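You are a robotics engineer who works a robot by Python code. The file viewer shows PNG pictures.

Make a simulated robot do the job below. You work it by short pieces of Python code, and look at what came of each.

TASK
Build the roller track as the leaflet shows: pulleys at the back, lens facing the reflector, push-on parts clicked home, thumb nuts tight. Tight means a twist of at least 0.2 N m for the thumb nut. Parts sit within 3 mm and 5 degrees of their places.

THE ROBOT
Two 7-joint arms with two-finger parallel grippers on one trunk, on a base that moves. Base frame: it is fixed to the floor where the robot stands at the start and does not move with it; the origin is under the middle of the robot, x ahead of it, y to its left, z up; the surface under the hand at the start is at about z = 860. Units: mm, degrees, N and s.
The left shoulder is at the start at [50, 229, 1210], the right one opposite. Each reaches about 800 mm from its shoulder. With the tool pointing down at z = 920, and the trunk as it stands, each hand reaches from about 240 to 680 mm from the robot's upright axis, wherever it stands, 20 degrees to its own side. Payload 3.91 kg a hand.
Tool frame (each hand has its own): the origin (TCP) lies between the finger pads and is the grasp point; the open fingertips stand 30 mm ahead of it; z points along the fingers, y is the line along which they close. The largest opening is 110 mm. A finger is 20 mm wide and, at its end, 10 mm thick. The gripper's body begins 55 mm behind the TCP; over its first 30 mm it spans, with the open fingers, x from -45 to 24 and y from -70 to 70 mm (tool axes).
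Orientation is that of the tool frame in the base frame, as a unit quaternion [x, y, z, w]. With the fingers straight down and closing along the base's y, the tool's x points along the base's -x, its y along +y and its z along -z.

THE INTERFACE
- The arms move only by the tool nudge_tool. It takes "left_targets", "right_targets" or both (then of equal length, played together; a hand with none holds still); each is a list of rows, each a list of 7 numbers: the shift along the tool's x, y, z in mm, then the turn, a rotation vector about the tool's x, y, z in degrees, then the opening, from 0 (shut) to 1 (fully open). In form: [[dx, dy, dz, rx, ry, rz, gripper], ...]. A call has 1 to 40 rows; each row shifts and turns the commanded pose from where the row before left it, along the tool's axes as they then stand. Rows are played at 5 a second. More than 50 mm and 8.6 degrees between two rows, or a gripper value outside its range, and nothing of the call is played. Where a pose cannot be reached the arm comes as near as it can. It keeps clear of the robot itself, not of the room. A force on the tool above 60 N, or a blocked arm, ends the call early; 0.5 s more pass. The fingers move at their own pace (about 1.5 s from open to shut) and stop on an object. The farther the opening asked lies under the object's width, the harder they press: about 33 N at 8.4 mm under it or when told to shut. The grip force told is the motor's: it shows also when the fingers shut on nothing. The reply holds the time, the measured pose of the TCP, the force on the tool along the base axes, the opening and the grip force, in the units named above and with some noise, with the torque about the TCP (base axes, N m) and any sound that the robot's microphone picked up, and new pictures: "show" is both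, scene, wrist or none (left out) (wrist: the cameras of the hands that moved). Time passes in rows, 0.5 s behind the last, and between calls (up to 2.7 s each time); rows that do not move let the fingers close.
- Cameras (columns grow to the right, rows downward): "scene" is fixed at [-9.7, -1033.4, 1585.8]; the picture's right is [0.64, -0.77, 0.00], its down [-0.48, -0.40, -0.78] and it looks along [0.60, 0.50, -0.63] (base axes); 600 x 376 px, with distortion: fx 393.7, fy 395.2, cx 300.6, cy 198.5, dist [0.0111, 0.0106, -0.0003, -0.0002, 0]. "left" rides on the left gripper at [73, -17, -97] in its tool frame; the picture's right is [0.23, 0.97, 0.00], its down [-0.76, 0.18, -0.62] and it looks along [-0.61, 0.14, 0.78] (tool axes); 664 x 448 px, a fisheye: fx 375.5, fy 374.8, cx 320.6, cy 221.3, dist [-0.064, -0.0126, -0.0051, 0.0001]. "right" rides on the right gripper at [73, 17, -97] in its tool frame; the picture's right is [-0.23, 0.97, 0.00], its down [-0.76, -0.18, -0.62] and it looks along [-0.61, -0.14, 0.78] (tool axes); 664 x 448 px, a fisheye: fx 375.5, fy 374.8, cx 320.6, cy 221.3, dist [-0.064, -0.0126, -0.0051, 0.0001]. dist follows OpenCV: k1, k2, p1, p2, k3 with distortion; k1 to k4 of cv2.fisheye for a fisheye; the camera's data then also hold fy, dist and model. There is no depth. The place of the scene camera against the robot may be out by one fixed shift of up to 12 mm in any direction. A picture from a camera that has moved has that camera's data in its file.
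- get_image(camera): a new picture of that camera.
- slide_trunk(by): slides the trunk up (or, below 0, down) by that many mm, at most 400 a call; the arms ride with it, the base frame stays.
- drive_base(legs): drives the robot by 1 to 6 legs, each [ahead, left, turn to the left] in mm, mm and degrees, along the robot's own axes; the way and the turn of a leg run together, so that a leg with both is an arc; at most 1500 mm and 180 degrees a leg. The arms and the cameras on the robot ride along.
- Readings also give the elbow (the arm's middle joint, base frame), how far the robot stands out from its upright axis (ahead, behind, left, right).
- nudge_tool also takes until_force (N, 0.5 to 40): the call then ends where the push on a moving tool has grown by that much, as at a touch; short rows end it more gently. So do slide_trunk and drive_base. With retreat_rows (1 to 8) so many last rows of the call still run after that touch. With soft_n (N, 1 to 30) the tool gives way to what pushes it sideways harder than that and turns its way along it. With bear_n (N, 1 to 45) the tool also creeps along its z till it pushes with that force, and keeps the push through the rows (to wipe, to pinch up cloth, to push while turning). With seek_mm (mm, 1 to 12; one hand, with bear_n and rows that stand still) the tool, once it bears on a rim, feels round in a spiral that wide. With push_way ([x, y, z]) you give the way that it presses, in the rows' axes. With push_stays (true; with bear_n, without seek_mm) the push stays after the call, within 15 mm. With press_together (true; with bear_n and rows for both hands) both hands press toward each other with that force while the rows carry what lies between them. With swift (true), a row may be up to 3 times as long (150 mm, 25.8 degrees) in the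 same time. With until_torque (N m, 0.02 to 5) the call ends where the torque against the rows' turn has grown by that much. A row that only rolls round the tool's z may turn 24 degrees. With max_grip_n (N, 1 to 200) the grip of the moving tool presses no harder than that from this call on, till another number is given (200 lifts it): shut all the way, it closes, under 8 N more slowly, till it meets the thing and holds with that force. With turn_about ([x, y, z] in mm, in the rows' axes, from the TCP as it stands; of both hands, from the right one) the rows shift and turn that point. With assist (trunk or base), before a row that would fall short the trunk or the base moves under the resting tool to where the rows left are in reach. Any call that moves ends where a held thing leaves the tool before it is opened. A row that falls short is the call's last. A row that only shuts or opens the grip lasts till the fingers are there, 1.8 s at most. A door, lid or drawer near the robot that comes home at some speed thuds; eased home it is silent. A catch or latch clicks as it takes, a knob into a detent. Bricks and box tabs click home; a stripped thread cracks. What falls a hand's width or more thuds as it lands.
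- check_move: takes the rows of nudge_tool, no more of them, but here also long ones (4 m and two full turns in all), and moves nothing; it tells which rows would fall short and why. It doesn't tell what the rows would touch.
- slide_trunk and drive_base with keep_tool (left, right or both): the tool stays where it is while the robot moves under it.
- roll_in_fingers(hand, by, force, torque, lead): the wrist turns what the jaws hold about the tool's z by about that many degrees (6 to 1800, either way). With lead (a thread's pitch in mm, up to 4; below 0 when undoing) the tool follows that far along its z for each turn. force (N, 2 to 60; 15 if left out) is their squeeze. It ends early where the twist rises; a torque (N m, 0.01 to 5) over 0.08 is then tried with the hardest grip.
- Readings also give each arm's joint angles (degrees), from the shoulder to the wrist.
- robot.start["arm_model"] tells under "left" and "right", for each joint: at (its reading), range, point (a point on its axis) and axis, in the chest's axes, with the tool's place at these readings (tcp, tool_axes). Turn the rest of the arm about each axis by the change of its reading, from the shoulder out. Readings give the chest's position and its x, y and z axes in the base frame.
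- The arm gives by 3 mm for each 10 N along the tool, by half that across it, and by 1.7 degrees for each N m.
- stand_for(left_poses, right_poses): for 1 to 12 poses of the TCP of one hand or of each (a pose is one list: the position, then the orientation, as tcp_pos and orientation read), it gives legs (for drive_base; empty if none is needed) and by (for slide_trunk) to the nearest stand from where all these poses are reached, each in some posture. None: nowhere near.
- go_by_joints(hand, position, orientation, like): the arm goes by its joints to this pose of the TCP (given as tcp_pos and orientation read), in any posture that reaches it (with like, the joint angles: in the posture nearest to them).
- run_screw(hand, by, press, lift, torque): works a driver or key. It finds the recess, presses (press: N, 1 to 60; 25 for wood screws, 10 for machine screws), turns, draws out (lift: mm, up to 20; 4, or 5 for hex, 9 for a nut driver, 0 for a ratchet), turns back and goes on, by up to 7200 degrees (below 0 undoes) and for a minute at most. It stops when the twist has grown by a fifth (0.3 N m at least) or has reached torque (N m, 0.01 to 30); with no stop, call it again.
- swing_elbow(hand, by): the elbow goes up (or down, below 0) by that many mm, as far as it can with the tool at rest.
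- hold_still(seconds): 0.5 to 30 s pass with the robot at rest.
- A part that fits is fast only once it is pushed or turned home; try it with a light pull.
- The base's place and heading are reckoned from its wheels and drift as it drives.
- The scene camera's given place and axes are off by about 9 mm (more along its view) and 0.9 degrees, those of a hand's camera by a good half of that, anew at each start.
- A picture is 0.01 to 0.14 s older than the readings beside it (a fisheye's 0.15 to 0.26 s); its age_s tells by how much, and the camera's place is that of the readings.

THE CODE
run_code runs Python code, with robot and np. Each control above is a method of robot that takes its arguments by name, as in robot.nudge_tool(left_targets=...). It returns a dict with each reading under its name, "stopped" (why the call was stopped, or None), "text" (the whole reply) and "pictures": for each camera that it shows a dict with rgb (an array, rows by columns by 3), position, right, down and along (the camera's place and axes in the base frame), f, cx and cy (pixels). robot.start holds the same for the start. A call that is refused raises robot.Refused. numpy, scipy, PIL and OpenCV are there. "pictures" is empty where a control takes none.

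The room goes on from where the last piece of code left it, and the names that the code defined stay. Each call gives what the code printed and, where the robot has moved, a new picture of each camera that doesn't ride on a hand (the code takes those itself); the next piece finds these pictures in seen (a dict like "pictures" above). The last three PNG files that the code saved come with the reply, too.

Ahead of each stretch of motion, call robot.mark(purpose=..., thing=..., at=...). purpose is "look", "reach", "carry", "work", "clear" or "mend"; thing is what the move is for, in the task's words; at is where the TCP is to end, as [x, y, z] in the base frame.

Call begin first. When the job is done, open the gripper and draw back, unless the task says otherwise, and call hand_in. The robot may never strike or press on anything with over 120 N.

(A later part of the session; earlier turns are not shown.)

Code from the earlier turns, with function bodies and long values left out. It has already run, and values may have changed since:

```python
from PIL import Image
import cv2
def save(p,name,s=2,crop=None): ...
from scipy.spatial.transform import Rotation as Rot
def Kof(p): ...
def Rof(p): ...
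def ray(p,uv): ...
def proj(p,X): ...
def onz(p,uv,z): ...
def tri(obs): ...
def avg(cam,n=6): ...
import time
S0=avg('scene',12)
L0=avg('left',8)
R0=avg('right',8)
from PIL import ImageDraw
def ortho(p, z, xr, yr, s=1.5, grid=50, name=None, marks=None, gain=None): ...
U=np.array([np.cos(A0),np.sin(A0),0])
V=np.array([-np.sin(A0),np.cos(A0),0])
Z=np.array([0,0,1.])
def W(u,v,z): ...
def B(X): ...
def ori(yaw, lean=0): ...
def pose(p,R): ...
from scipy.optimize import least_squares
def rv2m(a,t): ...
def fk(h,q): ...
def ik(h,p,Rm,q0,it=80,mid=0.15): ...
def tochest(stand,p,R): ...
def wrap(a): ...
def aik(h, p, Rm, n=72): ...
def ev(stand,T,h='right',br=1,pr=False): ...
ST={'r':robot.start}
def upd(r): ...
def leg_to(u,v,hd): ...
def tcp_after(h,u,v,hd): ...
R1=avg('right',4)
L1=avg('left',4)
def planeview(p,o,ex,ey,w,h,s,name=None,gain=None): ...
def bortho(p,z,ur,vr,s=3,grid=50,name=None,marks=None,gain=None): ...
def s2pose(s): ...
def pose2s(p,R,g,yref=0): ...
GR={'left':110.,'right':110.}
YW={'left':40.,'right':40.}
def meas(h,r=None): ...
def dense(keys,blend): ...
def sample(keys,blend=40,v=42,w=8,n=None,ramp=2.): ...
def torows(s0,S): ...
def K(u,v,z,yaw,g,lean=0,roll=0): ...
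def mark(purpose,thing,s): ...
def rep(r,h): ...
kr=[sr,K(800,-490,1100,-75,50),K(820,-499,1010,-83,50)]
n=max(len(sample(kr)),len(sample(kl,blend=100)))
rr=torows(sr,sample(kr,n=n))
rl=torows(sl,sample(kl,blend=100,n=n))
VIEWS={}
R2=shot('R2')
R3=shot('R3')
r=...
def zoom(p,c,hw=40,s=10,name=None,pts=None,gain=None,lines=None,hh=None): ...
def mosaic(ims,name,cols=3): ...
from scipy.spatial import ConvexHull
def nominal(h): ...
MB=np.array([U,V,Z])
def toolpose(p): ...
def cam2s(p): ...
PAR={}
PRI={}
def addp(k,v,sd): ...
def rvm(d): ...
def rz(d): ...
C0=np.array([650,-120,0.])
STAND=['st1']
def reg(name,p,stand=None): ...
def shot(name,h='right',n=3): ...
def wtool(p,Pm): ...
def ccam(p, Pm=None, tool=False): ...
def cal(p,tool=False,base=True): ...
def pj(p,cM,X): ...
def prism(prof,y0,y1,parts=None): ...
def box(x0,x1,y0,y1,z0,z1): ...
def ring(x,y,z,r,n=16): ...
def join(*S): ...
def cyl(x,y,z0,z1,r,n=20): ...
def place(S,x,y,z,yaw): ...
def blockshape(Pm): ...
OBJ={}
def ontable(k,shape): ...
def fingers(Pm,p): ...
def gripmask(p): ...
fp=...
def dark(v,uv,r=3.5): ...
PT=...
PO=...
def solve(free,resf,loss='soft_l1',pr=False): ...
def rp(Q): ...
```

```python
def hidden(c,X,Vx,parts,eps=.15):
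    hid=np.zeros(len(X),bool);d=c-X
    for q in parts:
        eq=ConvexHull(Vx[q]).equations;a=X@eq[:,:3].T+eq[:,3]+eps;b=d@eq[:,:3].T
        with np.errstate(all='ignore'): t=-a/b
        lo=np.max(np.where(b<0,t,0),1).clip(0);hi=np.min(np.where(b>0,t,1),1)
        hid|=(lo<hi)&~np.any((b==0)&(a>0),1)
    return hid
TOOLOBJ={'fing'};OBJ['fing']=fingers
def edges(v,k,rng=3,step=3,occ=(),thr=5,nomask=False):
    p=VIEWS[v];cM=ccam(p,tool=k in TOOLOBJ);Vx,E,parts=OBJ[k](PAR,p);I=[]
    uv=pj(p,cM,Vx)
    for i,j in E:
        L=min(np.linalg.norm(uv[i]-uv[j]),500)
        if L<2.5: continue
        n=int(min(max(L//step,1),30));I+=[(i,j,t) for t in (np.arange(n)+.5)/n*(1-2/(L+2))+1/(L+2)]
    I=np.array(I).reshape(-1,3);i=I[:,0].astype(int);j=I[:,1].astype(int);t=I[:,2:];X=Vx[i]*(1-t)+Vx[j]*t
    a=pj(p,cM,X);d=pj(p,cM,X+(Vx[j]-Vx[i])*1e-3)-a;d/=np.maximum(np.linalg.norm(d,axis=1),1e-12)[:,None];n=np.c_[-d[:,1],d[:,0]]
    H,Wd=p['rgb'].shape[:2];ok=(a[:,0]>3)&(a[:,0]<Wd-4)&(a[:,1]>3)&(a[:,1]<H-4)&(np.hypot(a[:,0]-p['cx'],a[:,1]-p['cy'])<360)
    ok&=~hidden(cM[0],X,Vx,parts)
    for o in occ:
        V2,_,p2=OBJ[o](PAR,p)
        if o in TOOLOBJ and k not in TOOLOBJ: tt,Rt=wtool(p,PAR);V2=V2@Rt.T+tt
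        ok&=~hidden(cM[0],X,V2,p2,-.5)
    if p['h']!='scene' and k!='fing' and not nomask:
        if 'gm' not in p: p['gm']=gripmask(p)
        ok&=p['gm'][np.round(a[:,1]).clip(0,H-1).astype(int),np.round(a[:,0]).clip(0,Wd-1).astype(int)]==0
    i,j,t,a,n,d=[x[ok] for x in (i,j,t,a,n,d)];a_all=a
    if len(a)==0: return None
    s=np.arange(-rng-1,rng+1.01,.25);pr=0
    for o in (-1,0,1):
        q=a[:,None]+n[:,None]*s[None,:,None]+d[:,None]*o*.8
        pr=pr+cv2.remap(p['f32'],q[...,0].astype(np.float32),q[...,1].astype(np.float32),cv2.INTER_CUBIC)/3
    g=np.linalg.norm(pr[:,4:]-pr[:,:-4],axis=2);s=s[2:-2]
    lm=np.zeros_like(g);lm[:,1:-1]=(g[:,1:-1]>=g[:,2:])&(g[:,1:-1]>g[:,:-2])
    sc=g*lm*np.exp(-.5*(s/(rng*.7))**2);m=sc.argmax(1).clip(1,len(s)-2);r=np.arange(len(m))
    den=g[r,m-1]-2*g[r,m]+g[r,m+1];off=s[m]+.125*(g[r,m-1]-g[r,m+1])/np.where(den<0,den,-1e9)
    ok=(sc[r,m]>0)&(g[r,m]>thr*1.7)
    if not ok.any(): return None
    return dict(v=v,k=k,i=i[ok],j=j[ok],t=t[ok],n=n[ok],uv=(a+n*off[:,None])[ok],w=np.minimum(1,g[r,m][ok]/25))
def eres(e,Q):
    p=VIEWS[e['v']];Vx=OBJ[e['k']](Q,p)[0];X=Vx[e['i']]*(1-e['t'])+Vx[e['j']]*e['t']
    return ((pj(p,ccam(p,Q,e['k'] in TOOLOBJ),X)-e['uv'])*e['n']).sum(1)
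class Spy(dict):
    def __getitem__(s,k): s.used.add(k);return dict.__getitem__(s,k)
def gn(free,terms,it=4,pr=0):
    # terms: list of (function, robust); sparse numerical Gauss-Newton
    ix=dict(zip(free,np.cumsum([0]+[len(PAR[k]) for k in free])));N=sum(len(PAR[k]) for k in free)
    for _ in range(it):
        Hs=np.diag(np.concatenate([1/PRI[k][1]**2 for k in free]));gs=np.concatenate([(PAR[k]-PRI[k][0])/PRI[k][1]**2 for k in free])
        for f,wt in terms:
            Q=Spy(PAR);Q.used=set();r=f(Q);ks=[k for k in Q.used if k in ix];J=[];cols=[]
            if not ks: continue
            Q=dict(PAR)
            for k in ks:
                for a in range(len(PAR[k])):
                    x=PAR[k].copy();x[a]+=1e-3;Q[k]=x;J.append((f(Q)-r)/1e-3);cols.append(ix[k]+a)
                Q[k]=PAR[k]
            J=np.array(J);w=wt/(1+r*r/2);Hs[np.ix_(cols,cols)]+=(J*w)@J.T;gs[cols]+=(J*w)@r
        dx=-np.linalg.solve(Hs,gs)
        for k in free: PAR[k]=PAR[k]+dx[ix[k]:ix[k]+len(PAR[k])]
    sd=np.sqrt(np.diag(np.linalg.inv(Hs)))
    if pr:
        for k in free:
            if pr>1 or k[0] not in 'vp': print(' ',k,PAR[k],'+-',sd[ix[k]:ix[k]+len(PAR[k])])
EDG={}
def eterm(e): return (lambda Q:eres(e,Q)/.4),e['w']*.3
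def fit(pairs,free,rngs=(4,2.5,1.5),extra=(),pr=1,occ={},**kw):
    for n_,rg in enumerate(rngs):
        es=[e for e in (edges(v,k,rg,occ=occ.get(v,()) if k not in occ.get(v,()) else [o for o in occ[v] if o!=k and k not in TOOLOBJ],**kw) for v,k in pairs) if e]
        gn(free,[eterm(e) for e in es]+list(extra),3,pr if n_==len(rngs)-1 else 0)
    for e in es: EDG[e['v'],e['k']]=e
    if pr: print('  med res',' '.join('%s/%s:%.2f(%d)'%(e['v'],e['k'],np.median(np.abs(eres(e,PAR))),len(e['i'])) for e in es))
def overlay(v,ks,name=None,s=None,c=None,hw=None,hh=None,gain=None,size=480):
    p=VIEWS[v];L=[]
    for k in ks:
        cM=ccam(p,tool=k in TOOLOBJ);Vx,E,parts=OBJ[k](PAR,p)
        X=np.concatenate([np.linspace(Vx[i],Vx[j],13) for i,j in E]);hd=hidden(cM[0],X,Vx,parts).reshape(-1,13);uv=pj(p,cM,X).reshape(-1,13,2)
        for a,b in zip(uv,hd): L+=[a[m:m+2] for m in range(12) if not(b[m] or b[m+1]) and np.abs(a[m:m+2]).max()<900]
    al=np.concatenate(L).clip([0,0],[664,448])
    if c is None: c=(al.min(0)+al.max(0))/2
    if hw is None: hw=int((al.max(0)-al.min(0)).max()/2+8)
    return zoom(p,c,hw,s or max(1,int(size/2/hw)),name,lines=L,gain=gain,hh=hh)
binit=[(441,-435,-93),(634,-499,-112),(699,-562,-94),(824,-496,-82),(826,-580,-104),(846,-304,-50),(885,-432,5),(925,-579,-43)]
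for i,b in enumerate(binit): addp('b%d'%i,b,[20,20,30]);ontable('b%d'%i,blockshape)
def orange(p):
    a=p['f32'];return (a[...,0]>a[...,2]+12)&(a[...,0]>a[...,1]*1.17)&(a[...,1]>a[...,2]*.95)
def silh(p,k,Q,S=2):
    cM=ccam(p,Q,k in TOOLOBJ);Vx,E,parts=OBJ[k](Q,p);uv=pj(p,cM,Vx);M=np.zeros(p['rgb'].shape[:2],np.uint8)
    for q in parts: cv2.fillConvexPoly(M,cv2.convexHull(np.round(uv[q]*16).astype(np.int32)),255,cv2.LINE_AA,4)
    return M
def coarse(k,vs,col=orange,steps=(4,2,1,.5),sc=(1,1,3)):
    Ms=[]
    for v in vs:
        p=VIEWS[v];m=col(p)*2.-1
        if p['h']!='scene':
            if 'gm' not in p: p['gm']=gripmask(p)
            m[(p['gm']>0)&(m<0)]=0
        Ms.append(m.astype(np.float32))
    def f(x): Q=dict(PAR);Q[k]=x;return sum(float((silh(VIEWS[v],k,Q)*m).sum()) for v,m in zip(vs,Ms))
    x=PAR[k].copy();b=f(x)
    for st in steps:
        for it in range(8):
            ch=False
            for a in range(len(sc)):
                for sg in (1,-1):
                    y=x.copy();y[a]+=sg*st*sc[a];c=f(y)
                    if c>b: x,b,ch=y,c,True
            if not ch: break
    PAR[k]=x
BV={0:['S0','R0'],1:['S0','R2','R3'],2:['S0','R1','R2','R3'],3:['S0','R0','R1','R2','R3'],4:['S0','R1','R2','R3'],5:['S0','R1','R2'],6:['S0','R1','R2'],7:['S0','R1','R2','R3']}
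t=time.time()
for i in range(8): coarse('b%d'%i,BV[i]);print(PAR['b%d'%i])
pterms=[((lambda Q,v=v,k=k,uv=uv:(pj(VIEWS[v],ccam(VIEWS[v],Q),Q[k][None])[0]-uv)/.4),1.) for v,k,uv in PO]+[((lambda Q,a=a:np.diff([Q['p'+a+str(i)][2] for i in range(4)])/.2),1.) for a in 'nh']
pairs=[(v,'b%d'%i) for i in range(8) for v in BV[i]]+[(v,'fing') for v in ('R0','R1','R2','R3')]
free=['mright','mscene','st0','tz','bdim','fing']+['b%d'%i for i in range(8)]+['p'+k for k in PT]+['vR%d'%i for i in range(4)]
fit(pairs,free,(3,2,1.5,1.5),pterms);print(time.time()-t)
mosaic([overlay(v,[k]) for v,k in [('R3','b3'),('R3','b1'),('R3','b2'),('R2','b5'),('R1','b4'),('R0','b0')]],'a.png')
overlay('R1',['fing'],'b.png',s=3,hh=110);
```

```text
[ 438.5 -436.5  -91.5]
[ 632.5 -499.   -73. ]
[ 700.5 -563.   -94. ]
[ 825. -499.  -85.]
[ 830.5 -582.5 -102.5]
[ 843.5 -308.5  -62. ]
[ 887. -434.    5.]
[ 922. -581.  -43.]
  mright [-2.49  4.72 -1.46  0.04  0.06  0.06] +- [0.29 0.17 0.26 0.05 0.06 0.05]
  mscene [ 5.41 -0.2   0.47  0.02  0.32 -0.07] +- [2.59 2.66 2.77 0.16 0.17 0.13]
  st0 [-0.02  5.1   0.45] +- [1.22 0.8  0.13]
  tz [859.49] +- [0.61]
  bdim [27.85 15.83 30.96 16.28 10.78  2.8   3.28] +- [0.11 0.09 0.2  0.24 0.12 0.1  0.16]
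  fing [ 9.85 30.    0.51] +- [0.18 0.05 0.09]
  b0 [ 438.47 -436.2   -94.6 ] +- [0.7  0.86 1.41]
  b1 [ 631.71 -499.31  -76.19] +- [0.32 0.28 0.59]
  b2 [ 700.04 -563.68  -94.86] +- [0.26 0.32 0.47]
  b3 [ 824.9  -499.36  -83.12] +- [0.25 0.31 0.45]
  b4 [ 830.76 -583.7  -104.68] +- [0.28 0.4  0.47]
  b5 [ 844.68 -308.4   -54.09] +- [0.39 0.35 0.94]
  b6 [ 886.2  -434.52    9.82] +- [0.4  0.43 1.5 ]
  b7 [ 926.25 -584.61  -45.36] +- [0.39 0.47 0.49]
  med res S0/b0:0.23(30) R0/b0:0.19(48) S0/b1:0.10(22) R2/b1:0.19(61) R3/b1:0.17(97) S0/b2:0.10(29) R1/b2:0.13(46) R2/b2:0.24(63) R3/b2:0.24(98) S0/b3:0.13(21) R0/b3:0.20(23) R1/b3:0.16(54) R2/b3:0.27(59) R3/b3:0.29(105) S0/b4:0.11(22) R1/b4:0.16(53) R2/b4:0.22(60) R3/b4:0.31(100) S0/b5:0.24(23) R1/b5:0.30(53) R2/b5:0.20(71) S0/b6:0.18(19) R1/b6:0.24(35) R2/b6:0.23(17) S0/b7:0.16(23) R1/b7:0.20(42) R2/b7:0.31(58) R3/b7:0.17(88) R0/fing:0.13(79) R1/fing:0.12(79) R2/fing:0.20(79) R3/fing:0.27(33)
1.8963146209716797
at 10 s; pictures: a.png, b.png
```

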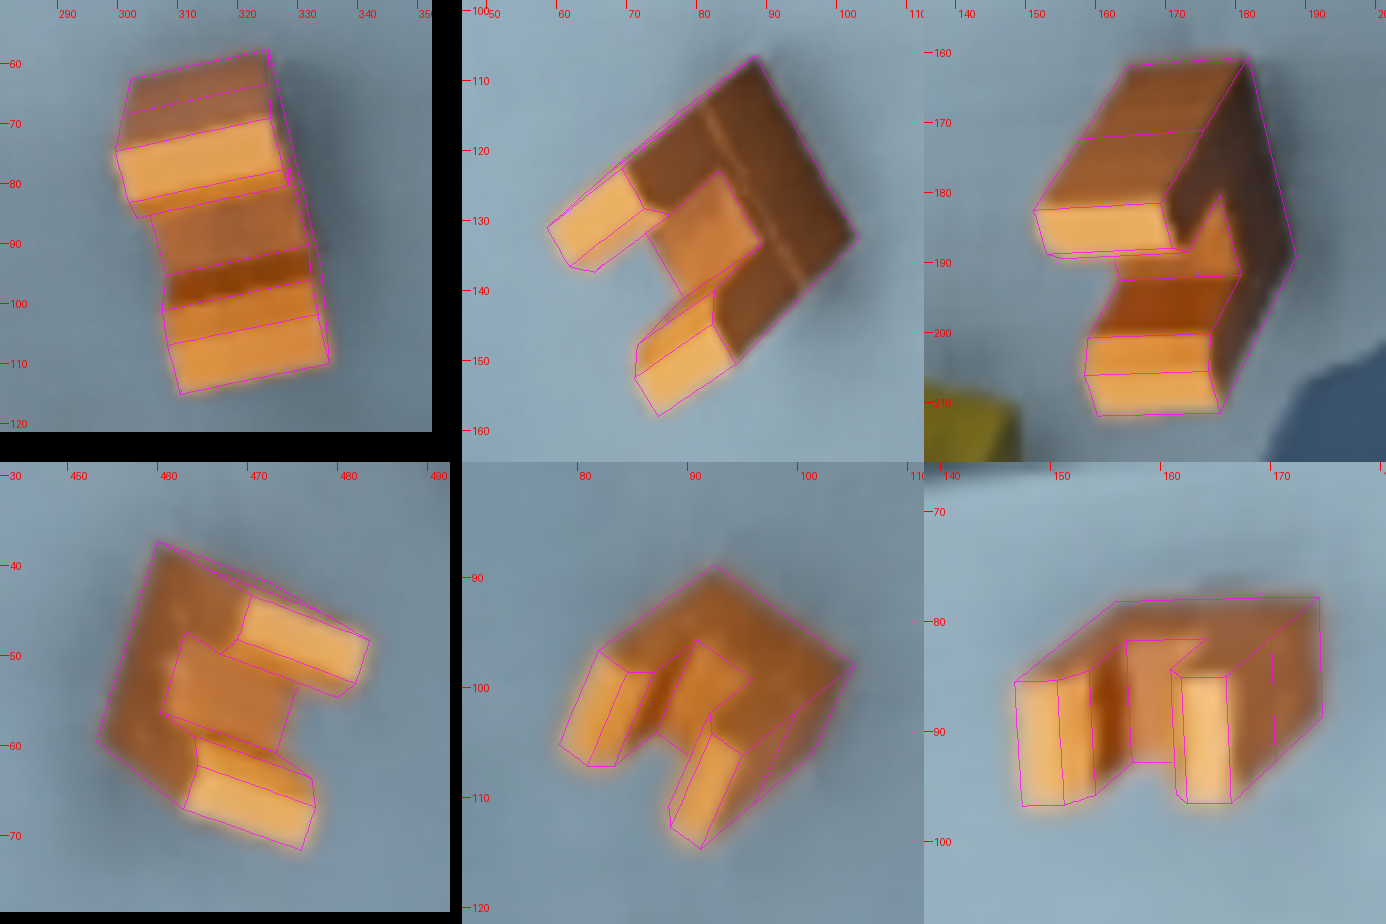

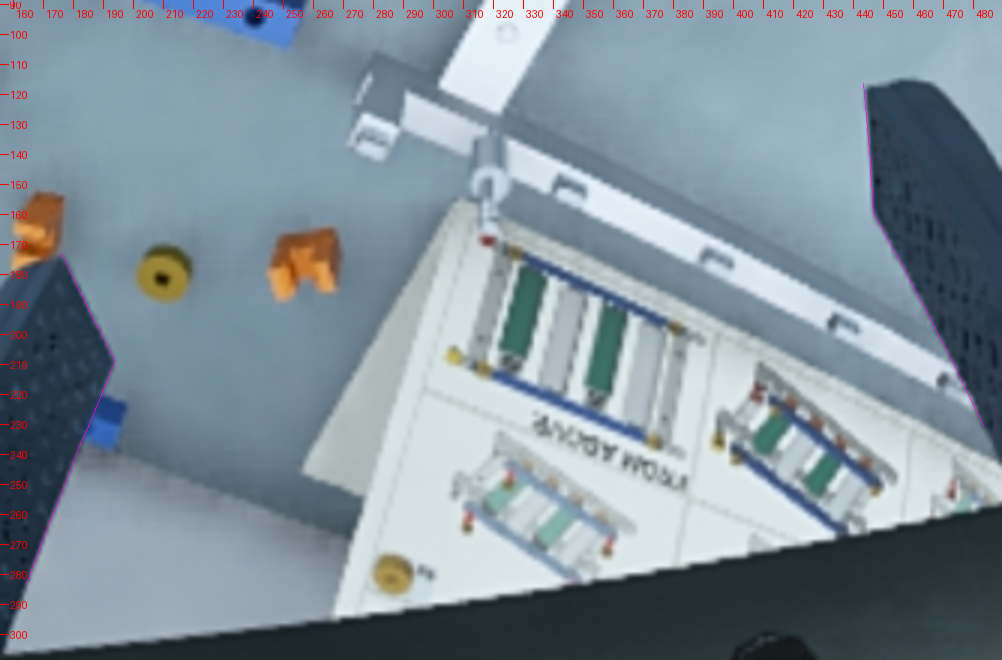

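```python
addp('F',[651,-114,0],[10,10,3])
addp('Fr',[105,16,28,210,150,30,10],[3,1,3,4,8,2,3]) # half spacing, rail w, rail h, half len, cross pos, cross w, cross h
addp('Fp',[77,14,8,8],[3,2,2,2]) # pitch, peg len, w, h
addp('Fs',[150,8,60,4,105],[3,1,4,1,8]) # stud pos, spacer r, spacer top, stud r, stud top
addp('Fq',[200,16,16,65,10,8,8],[4,2,2,6,2,2,2]) # post pos, w(u), w(v), top, peg v, peg u, peg h
def frame(Pm,p=None):
    D,w,h,L,cp,cw,ch=Pm['Fr'];pt,pl,pw,ph=Pm['Fp'];sp,sr,st,r2,t2=Pm['Fs'];qp,qu,qv,qt,gv,gu,gh=Pm['Fq'];S=[]
    for x in (-D,D):
        S.append(box(x-w/2,x+w/2,-L,L,0,h))
        for i in range(4): y=(i-1.5)*pt;S.append(box(x-pw/2,x+pw/2,y-pl/2,y+pl/2,h,h+ph))
        for y in (-sp,sp): S+=[cyl(x,y,h,st,sr,10),cyl(x,y,st,t2,r2,8)]
        S+=[box(x-qu/2,x+qu/2,-qp-qv/2,-qp+qv/2,h,qt),box(x-gu/2,x+gu/2,-qp-gv/2,-qp+gv/2,qt,qt+gh)]
    for y in (-cp,cp): S.append(box(-D+w/2,D-w/2,y-cw/2,y+cw/2,0,ch))
    return place(join(*S),*Pm['F'][:2],Pm['tz'][0],Pm['F'][2])
OBJ['F']=frame
PAR['Fr'][4]=163
bortho(cal('R1'),888,(500,830),(-360,120),3,name='a.png',grid=25)
bortho(cal('R0'),888,(500,830),(-360,120),3,name='b.png',grid=25)
overlay('R0',['F'],'c.png',s=6,c=(355,220),hw=120,hh=85);
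```

```text
at 10 s; pictures: a.png, b.png, c.png
```

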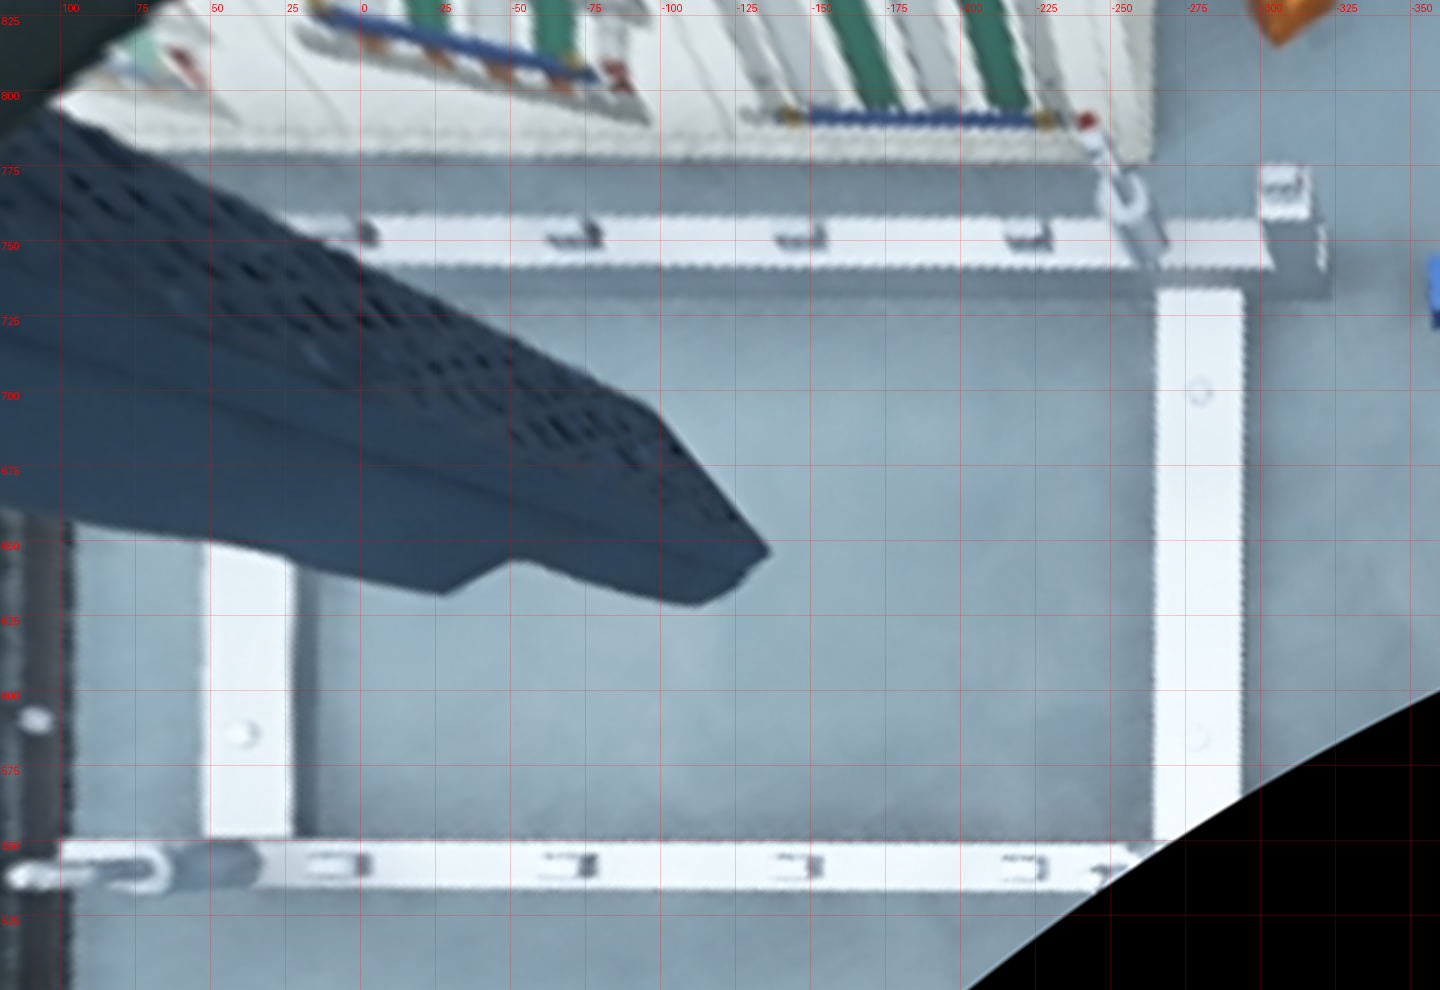

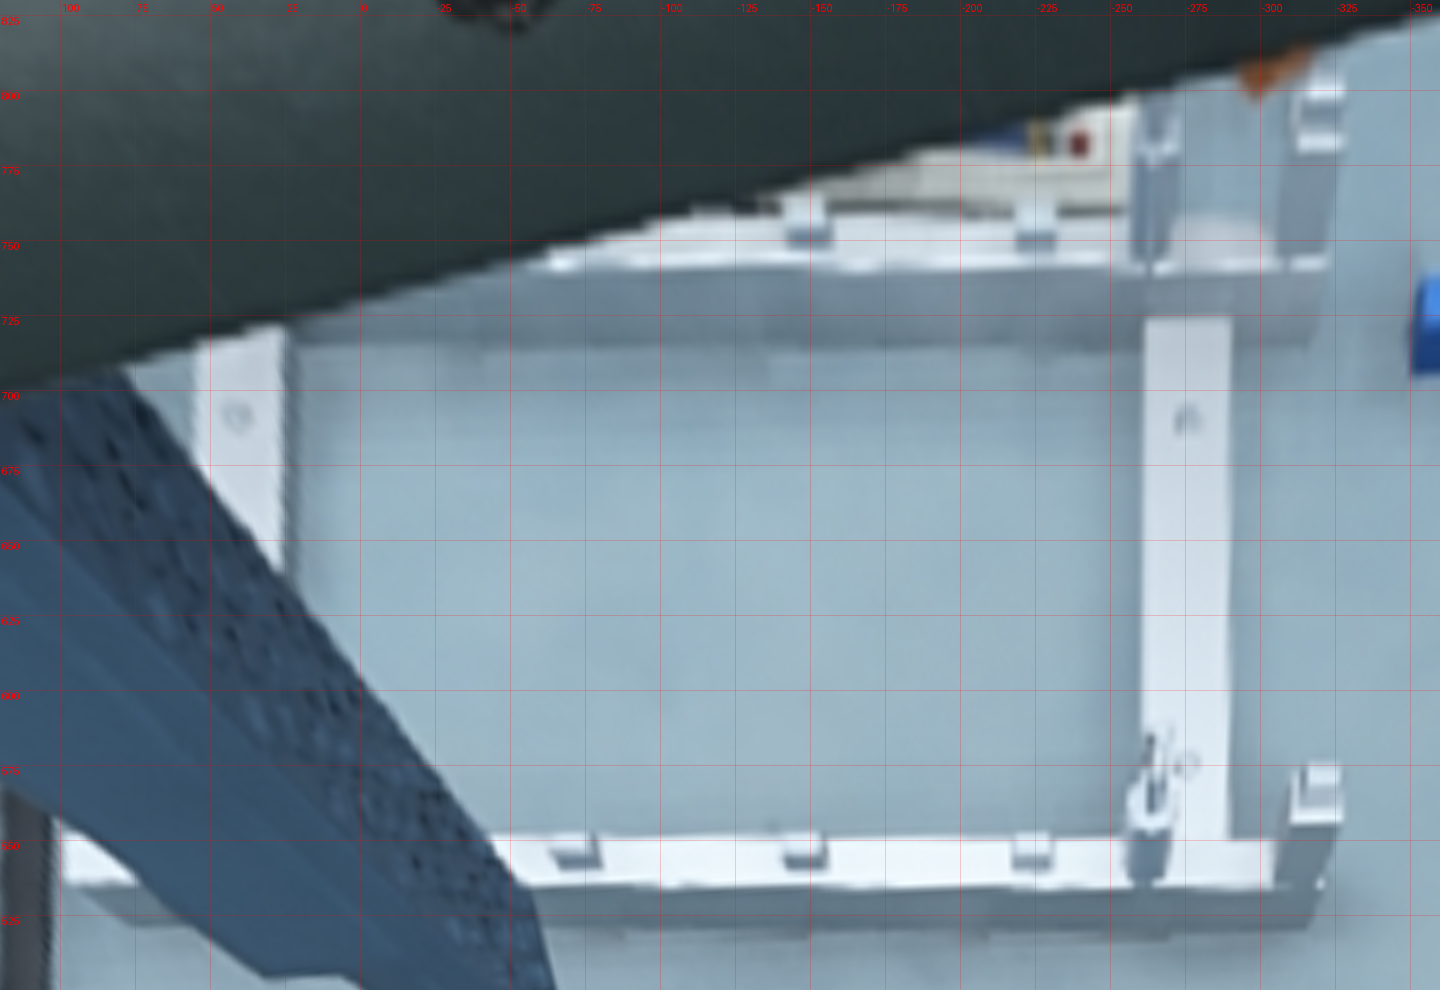

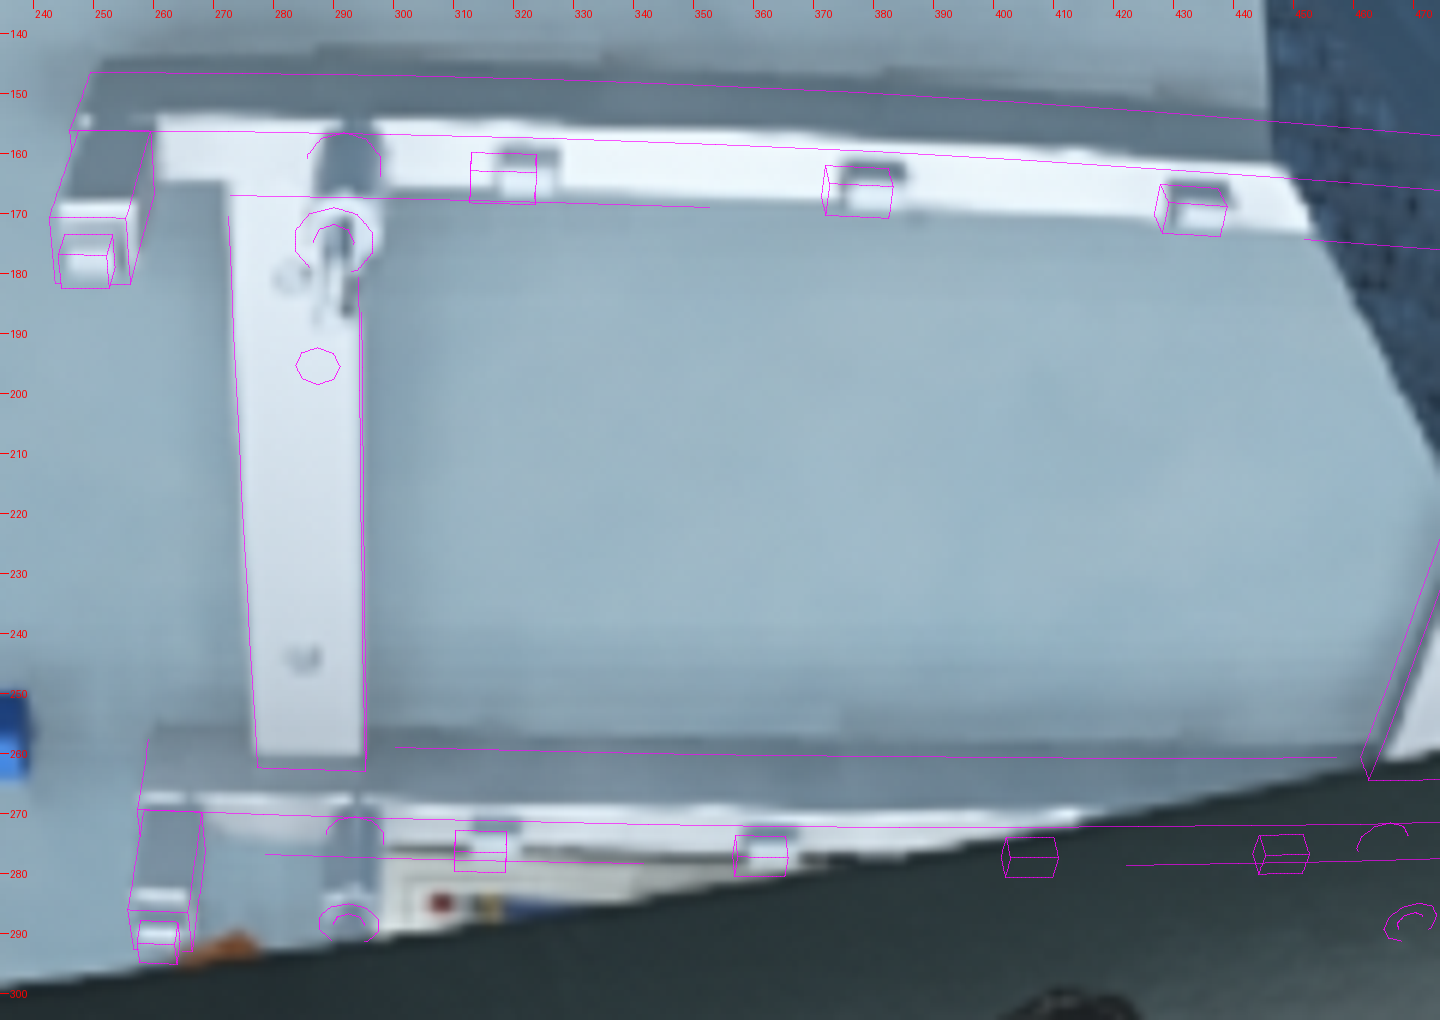

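```python
def cyl(x,y,z0,z1,r,n=20,cam=None):
    S=[ring(x,y,z0,r,n),ring(x,y,z1,r,n)]
    if cam is not None:
        a=np.arctan2(cam[1]-y,cam[0]-x);b=np.arccos(min(1,r/np.hypot(cam[0]-x,cam[1]-y)))
        S.append((np.array([[x+r*np.cos(t),y+r*np.sin(t),z] for t in (a-b,a+b) for z in (z0,z1)]),[(0,1),(2,3)],[]))
    v,e,c=join(*S);o=len(v);k=np.cos(np.pi/n)/(1+np.pi**2/n**2/3)
    return np.r_[v,ring(x,y,z0,r*k,n)[0],ring(x,y,z1,r*k,n)[0]],e,[list(range(o,o+2*n))]
def cc(p):
    if p is None: return None
    if 'cc' not in p: p['cc']=ccam(p)[0]
    return p['cc']
addp('F',[646,-110.5,0],[10,10,3]);addp('Fr',[104,16,28,210,165,30,10],[3,1,3,4,8,2,3]);addp('Fp',[76,13,8,8],[3,2,2,2]);addp('Fs',[150,8,60,3.5,98],[3,1,4,1,8]);addp('Fq',[202,16,16,65,10,8,8],[4,2,2,6,2,2,2])
def frame(Pm,p=None):
    D,w,h,L,cp,cw,ch=Pm['Fr'];pt,pl,pw,ph=Pm['Fp'];sp,sr,st,r2,t2=Pm['Fs'];qp,qu,qv,qt,gv,gu,gh=Pm['Fq'];S=[]
    cam=None if p is None else cc(p)-[646,-110.5,0]
    for x in (-D,D):
        S.append(box(x-w/2,x+w/2,-L,L,0,h))
        for i in range(4): y=(i-1.5)*pt;S.append(box(x-pw/2,x+pw/2,y-pl/2,y+pl/2,h,h+ph))
        for y in (-sp,sp): S+=[cyl(x,y,h,st,sr,10,cam),cyl(x,y,st,t2,r2,8,cam)]
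        S+=[box(x-qu/2,x+qu/2,-qp-qv/2,-qp+qv/2,h,qt),box(x-gu/2,x+gu/2,-qp-gv/2,-qp+gv/2,qt,qt+gh)]
    for y in (-cp,cp): S.append(box(-D+w/2,D-w/2,y-cw/2,y+cw/2,0,ch))
    return place(join(*S),*Pm['F'][:2],Pm['tz'][0],Pm['F'][2])
OBJ['F']=frame
addp('rdim',[167,18,18,150,4.5],[3,2,2,2,1])
def barshape(Pm):
    L,w,h,a,r=Pm['rdim'];return join(box(-L,L,-w/2,w/2,0,h),ring(-a,0,h,r,8),ring(a,0,h,r,8))
for i in range(2):
    a,b=PAR['ph%d'%(2*i)],PAR['ph%d'%(2*i+1)];addp('r%d'%i,[*((a+b)/2)[:2],np.degrees(np.arctan2(*(b-a)[1::-1]))],10);ontable('r%d'%i,barshape)
addp('ndim',[13,13,3.5],[2,2,1])
for i in range(4):
    addp('n%d'%i,PAR['pn%d'%i][:2],10)
    OBJ['n%d'%i]=lambda Pm,p=None,k='n%d'%i:join(cyl(*Pm[k],Pm['tz'][0],Pm['tz'][0]+Pm['ndim'][1],Pm['ndim'][0],16,cc(p)),ring(*Pm[k],Pm['tz'][0]+Pm['ndim'][1],Pm['ndim'][2],8))
# left camera from its fingertips
fl=[([10,-55,30],[173.3,115]),([-10,-55,30],[172.5,160]),([10,55,30],[473,176.3]),([-10,55,30],[454.5,212.5])]
flt=[((lambda Q,X=X,uv=uv:(pj(L0,ccam(L0,Q,True),np.array([X],float))[0]-uv)/10),50.) for X,uv in fl]
gn(['mleft'],flt,6,1)
fit([('L0','fing'),('L1','fing')],['mleft'],(3,2))
FK=['F','Fr','Fp','Fs','Fq']
fit([(v,'F') for v in ('R0','R1','S0')],FK,(2,1.5))
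fit([('L0','fing'),('L1','fing'),('L0','F'),('L1','F')],['mleft'],(4,3,2,1.5))
pairs+=[(v,'F') for v in ('R0','R1','S0','L0','L1')]+[('L0','fing'),('L1','fing')]+[(v,'r%d'%i) for i in range(2) for v in ('S0','R0','R1','R2','R3')]+[(v,'n%d'%i) for i in range(4) for v,_ in PT['n%d'%i]]
free=['mright','mleft','mscene','st0','tz','bdim','fing','rdim','ndim','r0','r1']+FK+['b%d'%i for i in range(8)]+['n%d'%i for i in range(4)]+['vR%d'%i for i in range(4)]+['vL0','vL1']
fit(pairs,free,(2,1.5,1.5))
overlay('L1',['F','fing'],'a.png',s=3,c=(250,150),hw=250,hh=150);overlay('R1',['F'],'b.png',s=4,c=(440,120),hw=180,hh=120);overlay('R2',['r0','r1','n2','n3'],'c.png',s=4,c=(340,150),hw=180,hh=150);
```

```text
mleft [-9.12  1.02 13.93  0.26  0.27 -0.2 ] +- [1.03 1.26 0.84 0.47 0.46 0.26]
  mleft [-9.17  0.24 13.46  0.29 -0.   -0.32] +- [0.32 0.47 0.24 0.19 0.19 0.06]
  med res L0/fing:0.13(83) L1/fing:0.16(89)
  F [ 645.45 -112.07   -0.24] +- [0.08 0.13 0.03]
  Fr [103.59  15.59  29.87 209.23 164.67  29.68  11.12] +- [0.07 0.17 0.23 0.33 0.13 0.17 0.27]
  Fp [74.92 13.14  7.19  9.84] +- [0.18 0.36 0.26 0.4 ]
  Fs [149.72   7.55  61.53   3.33 102.02] +- [0.2  0.15 0.53 0.18 4.45]
  Fq [199.75  15.77  15.48  65.78  10.97   6.83   9.56] +- [0.19 0.51 0.31 0.49 0.54 0.59 0.77]
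  med res R0/F:0.36(408) R1/F:0.32(488) S0/F:0.17(411)
  mleft [-9.    0.63 13.43  0.33  0.17 -0.32] +- [0.06 0.05 0.11 0.02 0.01 0.02]
  med res L0/fing:0.13(83) L1/fing:0.15(88) L0/F:0.41(500) L1/F:0.58(405)
  mright [-2.25  4.78 -1.4   0.12  0.07  0.04] +- [0.23 0.1  0.24 0.04 0.04 0.03]
  mleft [-8.81  0.49 13.48  0.43  0.14 -0.24] +- [0.21 0.13 0.22 0.05 0.05 0.03]
  mscene [ 4.36 -1.48  3.52  0.07  0.34 -0.1 ] +- [1.3  0.95 1.38 0.07 0.07 0.05]
  st0 [-2.1   5.67  0.48] +- [0.4  0.39 0.04]
  tz [859.52] +- [0.46]
  bdim [27.88 15.85 30.85 16.18 10.81  2.79  3.28] +- [0.11 0.08 0.17 0.22 0.12 0.1  0.16]
  fing [ 9.81 30.    0.54] +- [0.17 0.05 0.09]
  rdim [167.77  17.97  19.   149.92   4.4 ] +- [0.26 0.1  0.16 0.31 0.18]
  ndim [12.9  12.53  3.5 ] +- [0.1  0.34 1.  ]
  r0 [ 749.84 -524.8   -86.59] +- [0.2  0.32 0.06]
  r1 [ 991.27 -530.35  -89.82] +- [0.38 0.48 0.08]
  F [ 645.63 -111.69   -0.3 ] +- [0.29 0.27 0.05]
  Fr [103.94  16.08  28.89 209.73 164.82  29.97  11.  ] +- [0.11 0.13 0.2  0.25 0.15 0.12 0.23]
  Fp [74.88 13.07  6.9  10.41] +- [0.12 0.26 0.18 0.25]
  Fs [150.01   7.6   60.31   3.36  95.6 ] +- [0.14 0.09 0.37 0.1  0.71]
  Fq [199.85  15.7   15.48  64.53  10.83   6.37  10.75] +- [0.21 0.49 0.3  0.49 0.55 0.55 0.73]
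  b0 [ 437.41 -435.75  -94.44] +- [0.39 0.37 1.4 ]
  b1 [ 631.74 -499.37  -76.35] +- [0.26 0.24 0.59]
  b2 [ 700.06 -563.83  -94.93] +- [0.23 0.29 0.46]
  b3 [ 824.96 -499.5   -83.11] +- [0.23 0.26 0.44]
  b4 [ 830.82 -583.94 -104.72] +- [0.25 0.34 0.47]
  b5 [ 844.83 -308.51  -54.31] +- [0.32 0.24 0.95]
  b6 [ 886.37 -434.71    9.71] +- [0.36 0.36 1.49]
  b7 [ 926.41 -584.88  -45.32] +- [0.32 0.38 0.48]
  n0 [ 442.11 -542.88] +- [0.51 0.54]
  n1 [ 505.5  -657.64] +- [0.49 0.5 ]
  n2 [ 885.98 -368.61] +- [0.41 0.3 ]
  n3 [ 878.91 -665.82] +- [0.45 0.56]
  med res S0/b0:0.24(30) R0/b0:0.18(48) S0/b1:0.20(22) R2/b1:0.17(61) R3/b1:0.19(97) S0/b2:0.12(28) R1/b2:0.15(46) R2/b2:0.21(63) R3/b2:0.24(98) S0/b3:0.13(21) R0/b3:0.17(23) R1/b3:0.15(54) R2/b3:0.27(59) R3/b3:0.31(105) S0/b4:0.11(21) R1/b4:0.15(53) R2/b4:0.20(60) R3/b4:0.28(99) S0/b5:0.25(23) R1/b5:0.32(53) R2/b5:0.20(70) S0/b6:0.17(19) R1/b6:0.25(35) R2/b6:0.23(17) S0/b7:0.22(23) R1/b7:0.18(43) R2/b7:0.31(58) R3/b7:0.19(88) R0/fing:0.12(79) R1/fing:0.13(79) R2/fing:0.21(79) R3/fing:0.28(33) R0/F:0.31(403) R1/F:0.25(481) S0/F:0.13(425) L0/F:0.20(494) L1/F:0.20(398) L0/fing:0.13(82) L1/fing:0.16(87) S0/r0:0.04(98) R0/r0:0.24(51) R1/r0:0.10(113) R2/r0:0.14(78) R3/r0:0.19(67) S0/r1:0.06(96) R1/r1:0.13(74) R2/r1:0.16(69) R3/r1:0.13(64) R0/n0:0.19(27) S0/n0:0.41(3) R0/n1:0.50(11) R2/n1:0.24(29) R3/n1:0.64(22) S0/n1:0.94(12) R1/n2:0.20(27) R2/n2:0.19(26) S0/n2:0.31(2) R1/n3:0.19(14) R2/n3:0.33(29) S0/n3:0.55(2)
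at 10 s; pictures: a.png, b.png, c.png
```

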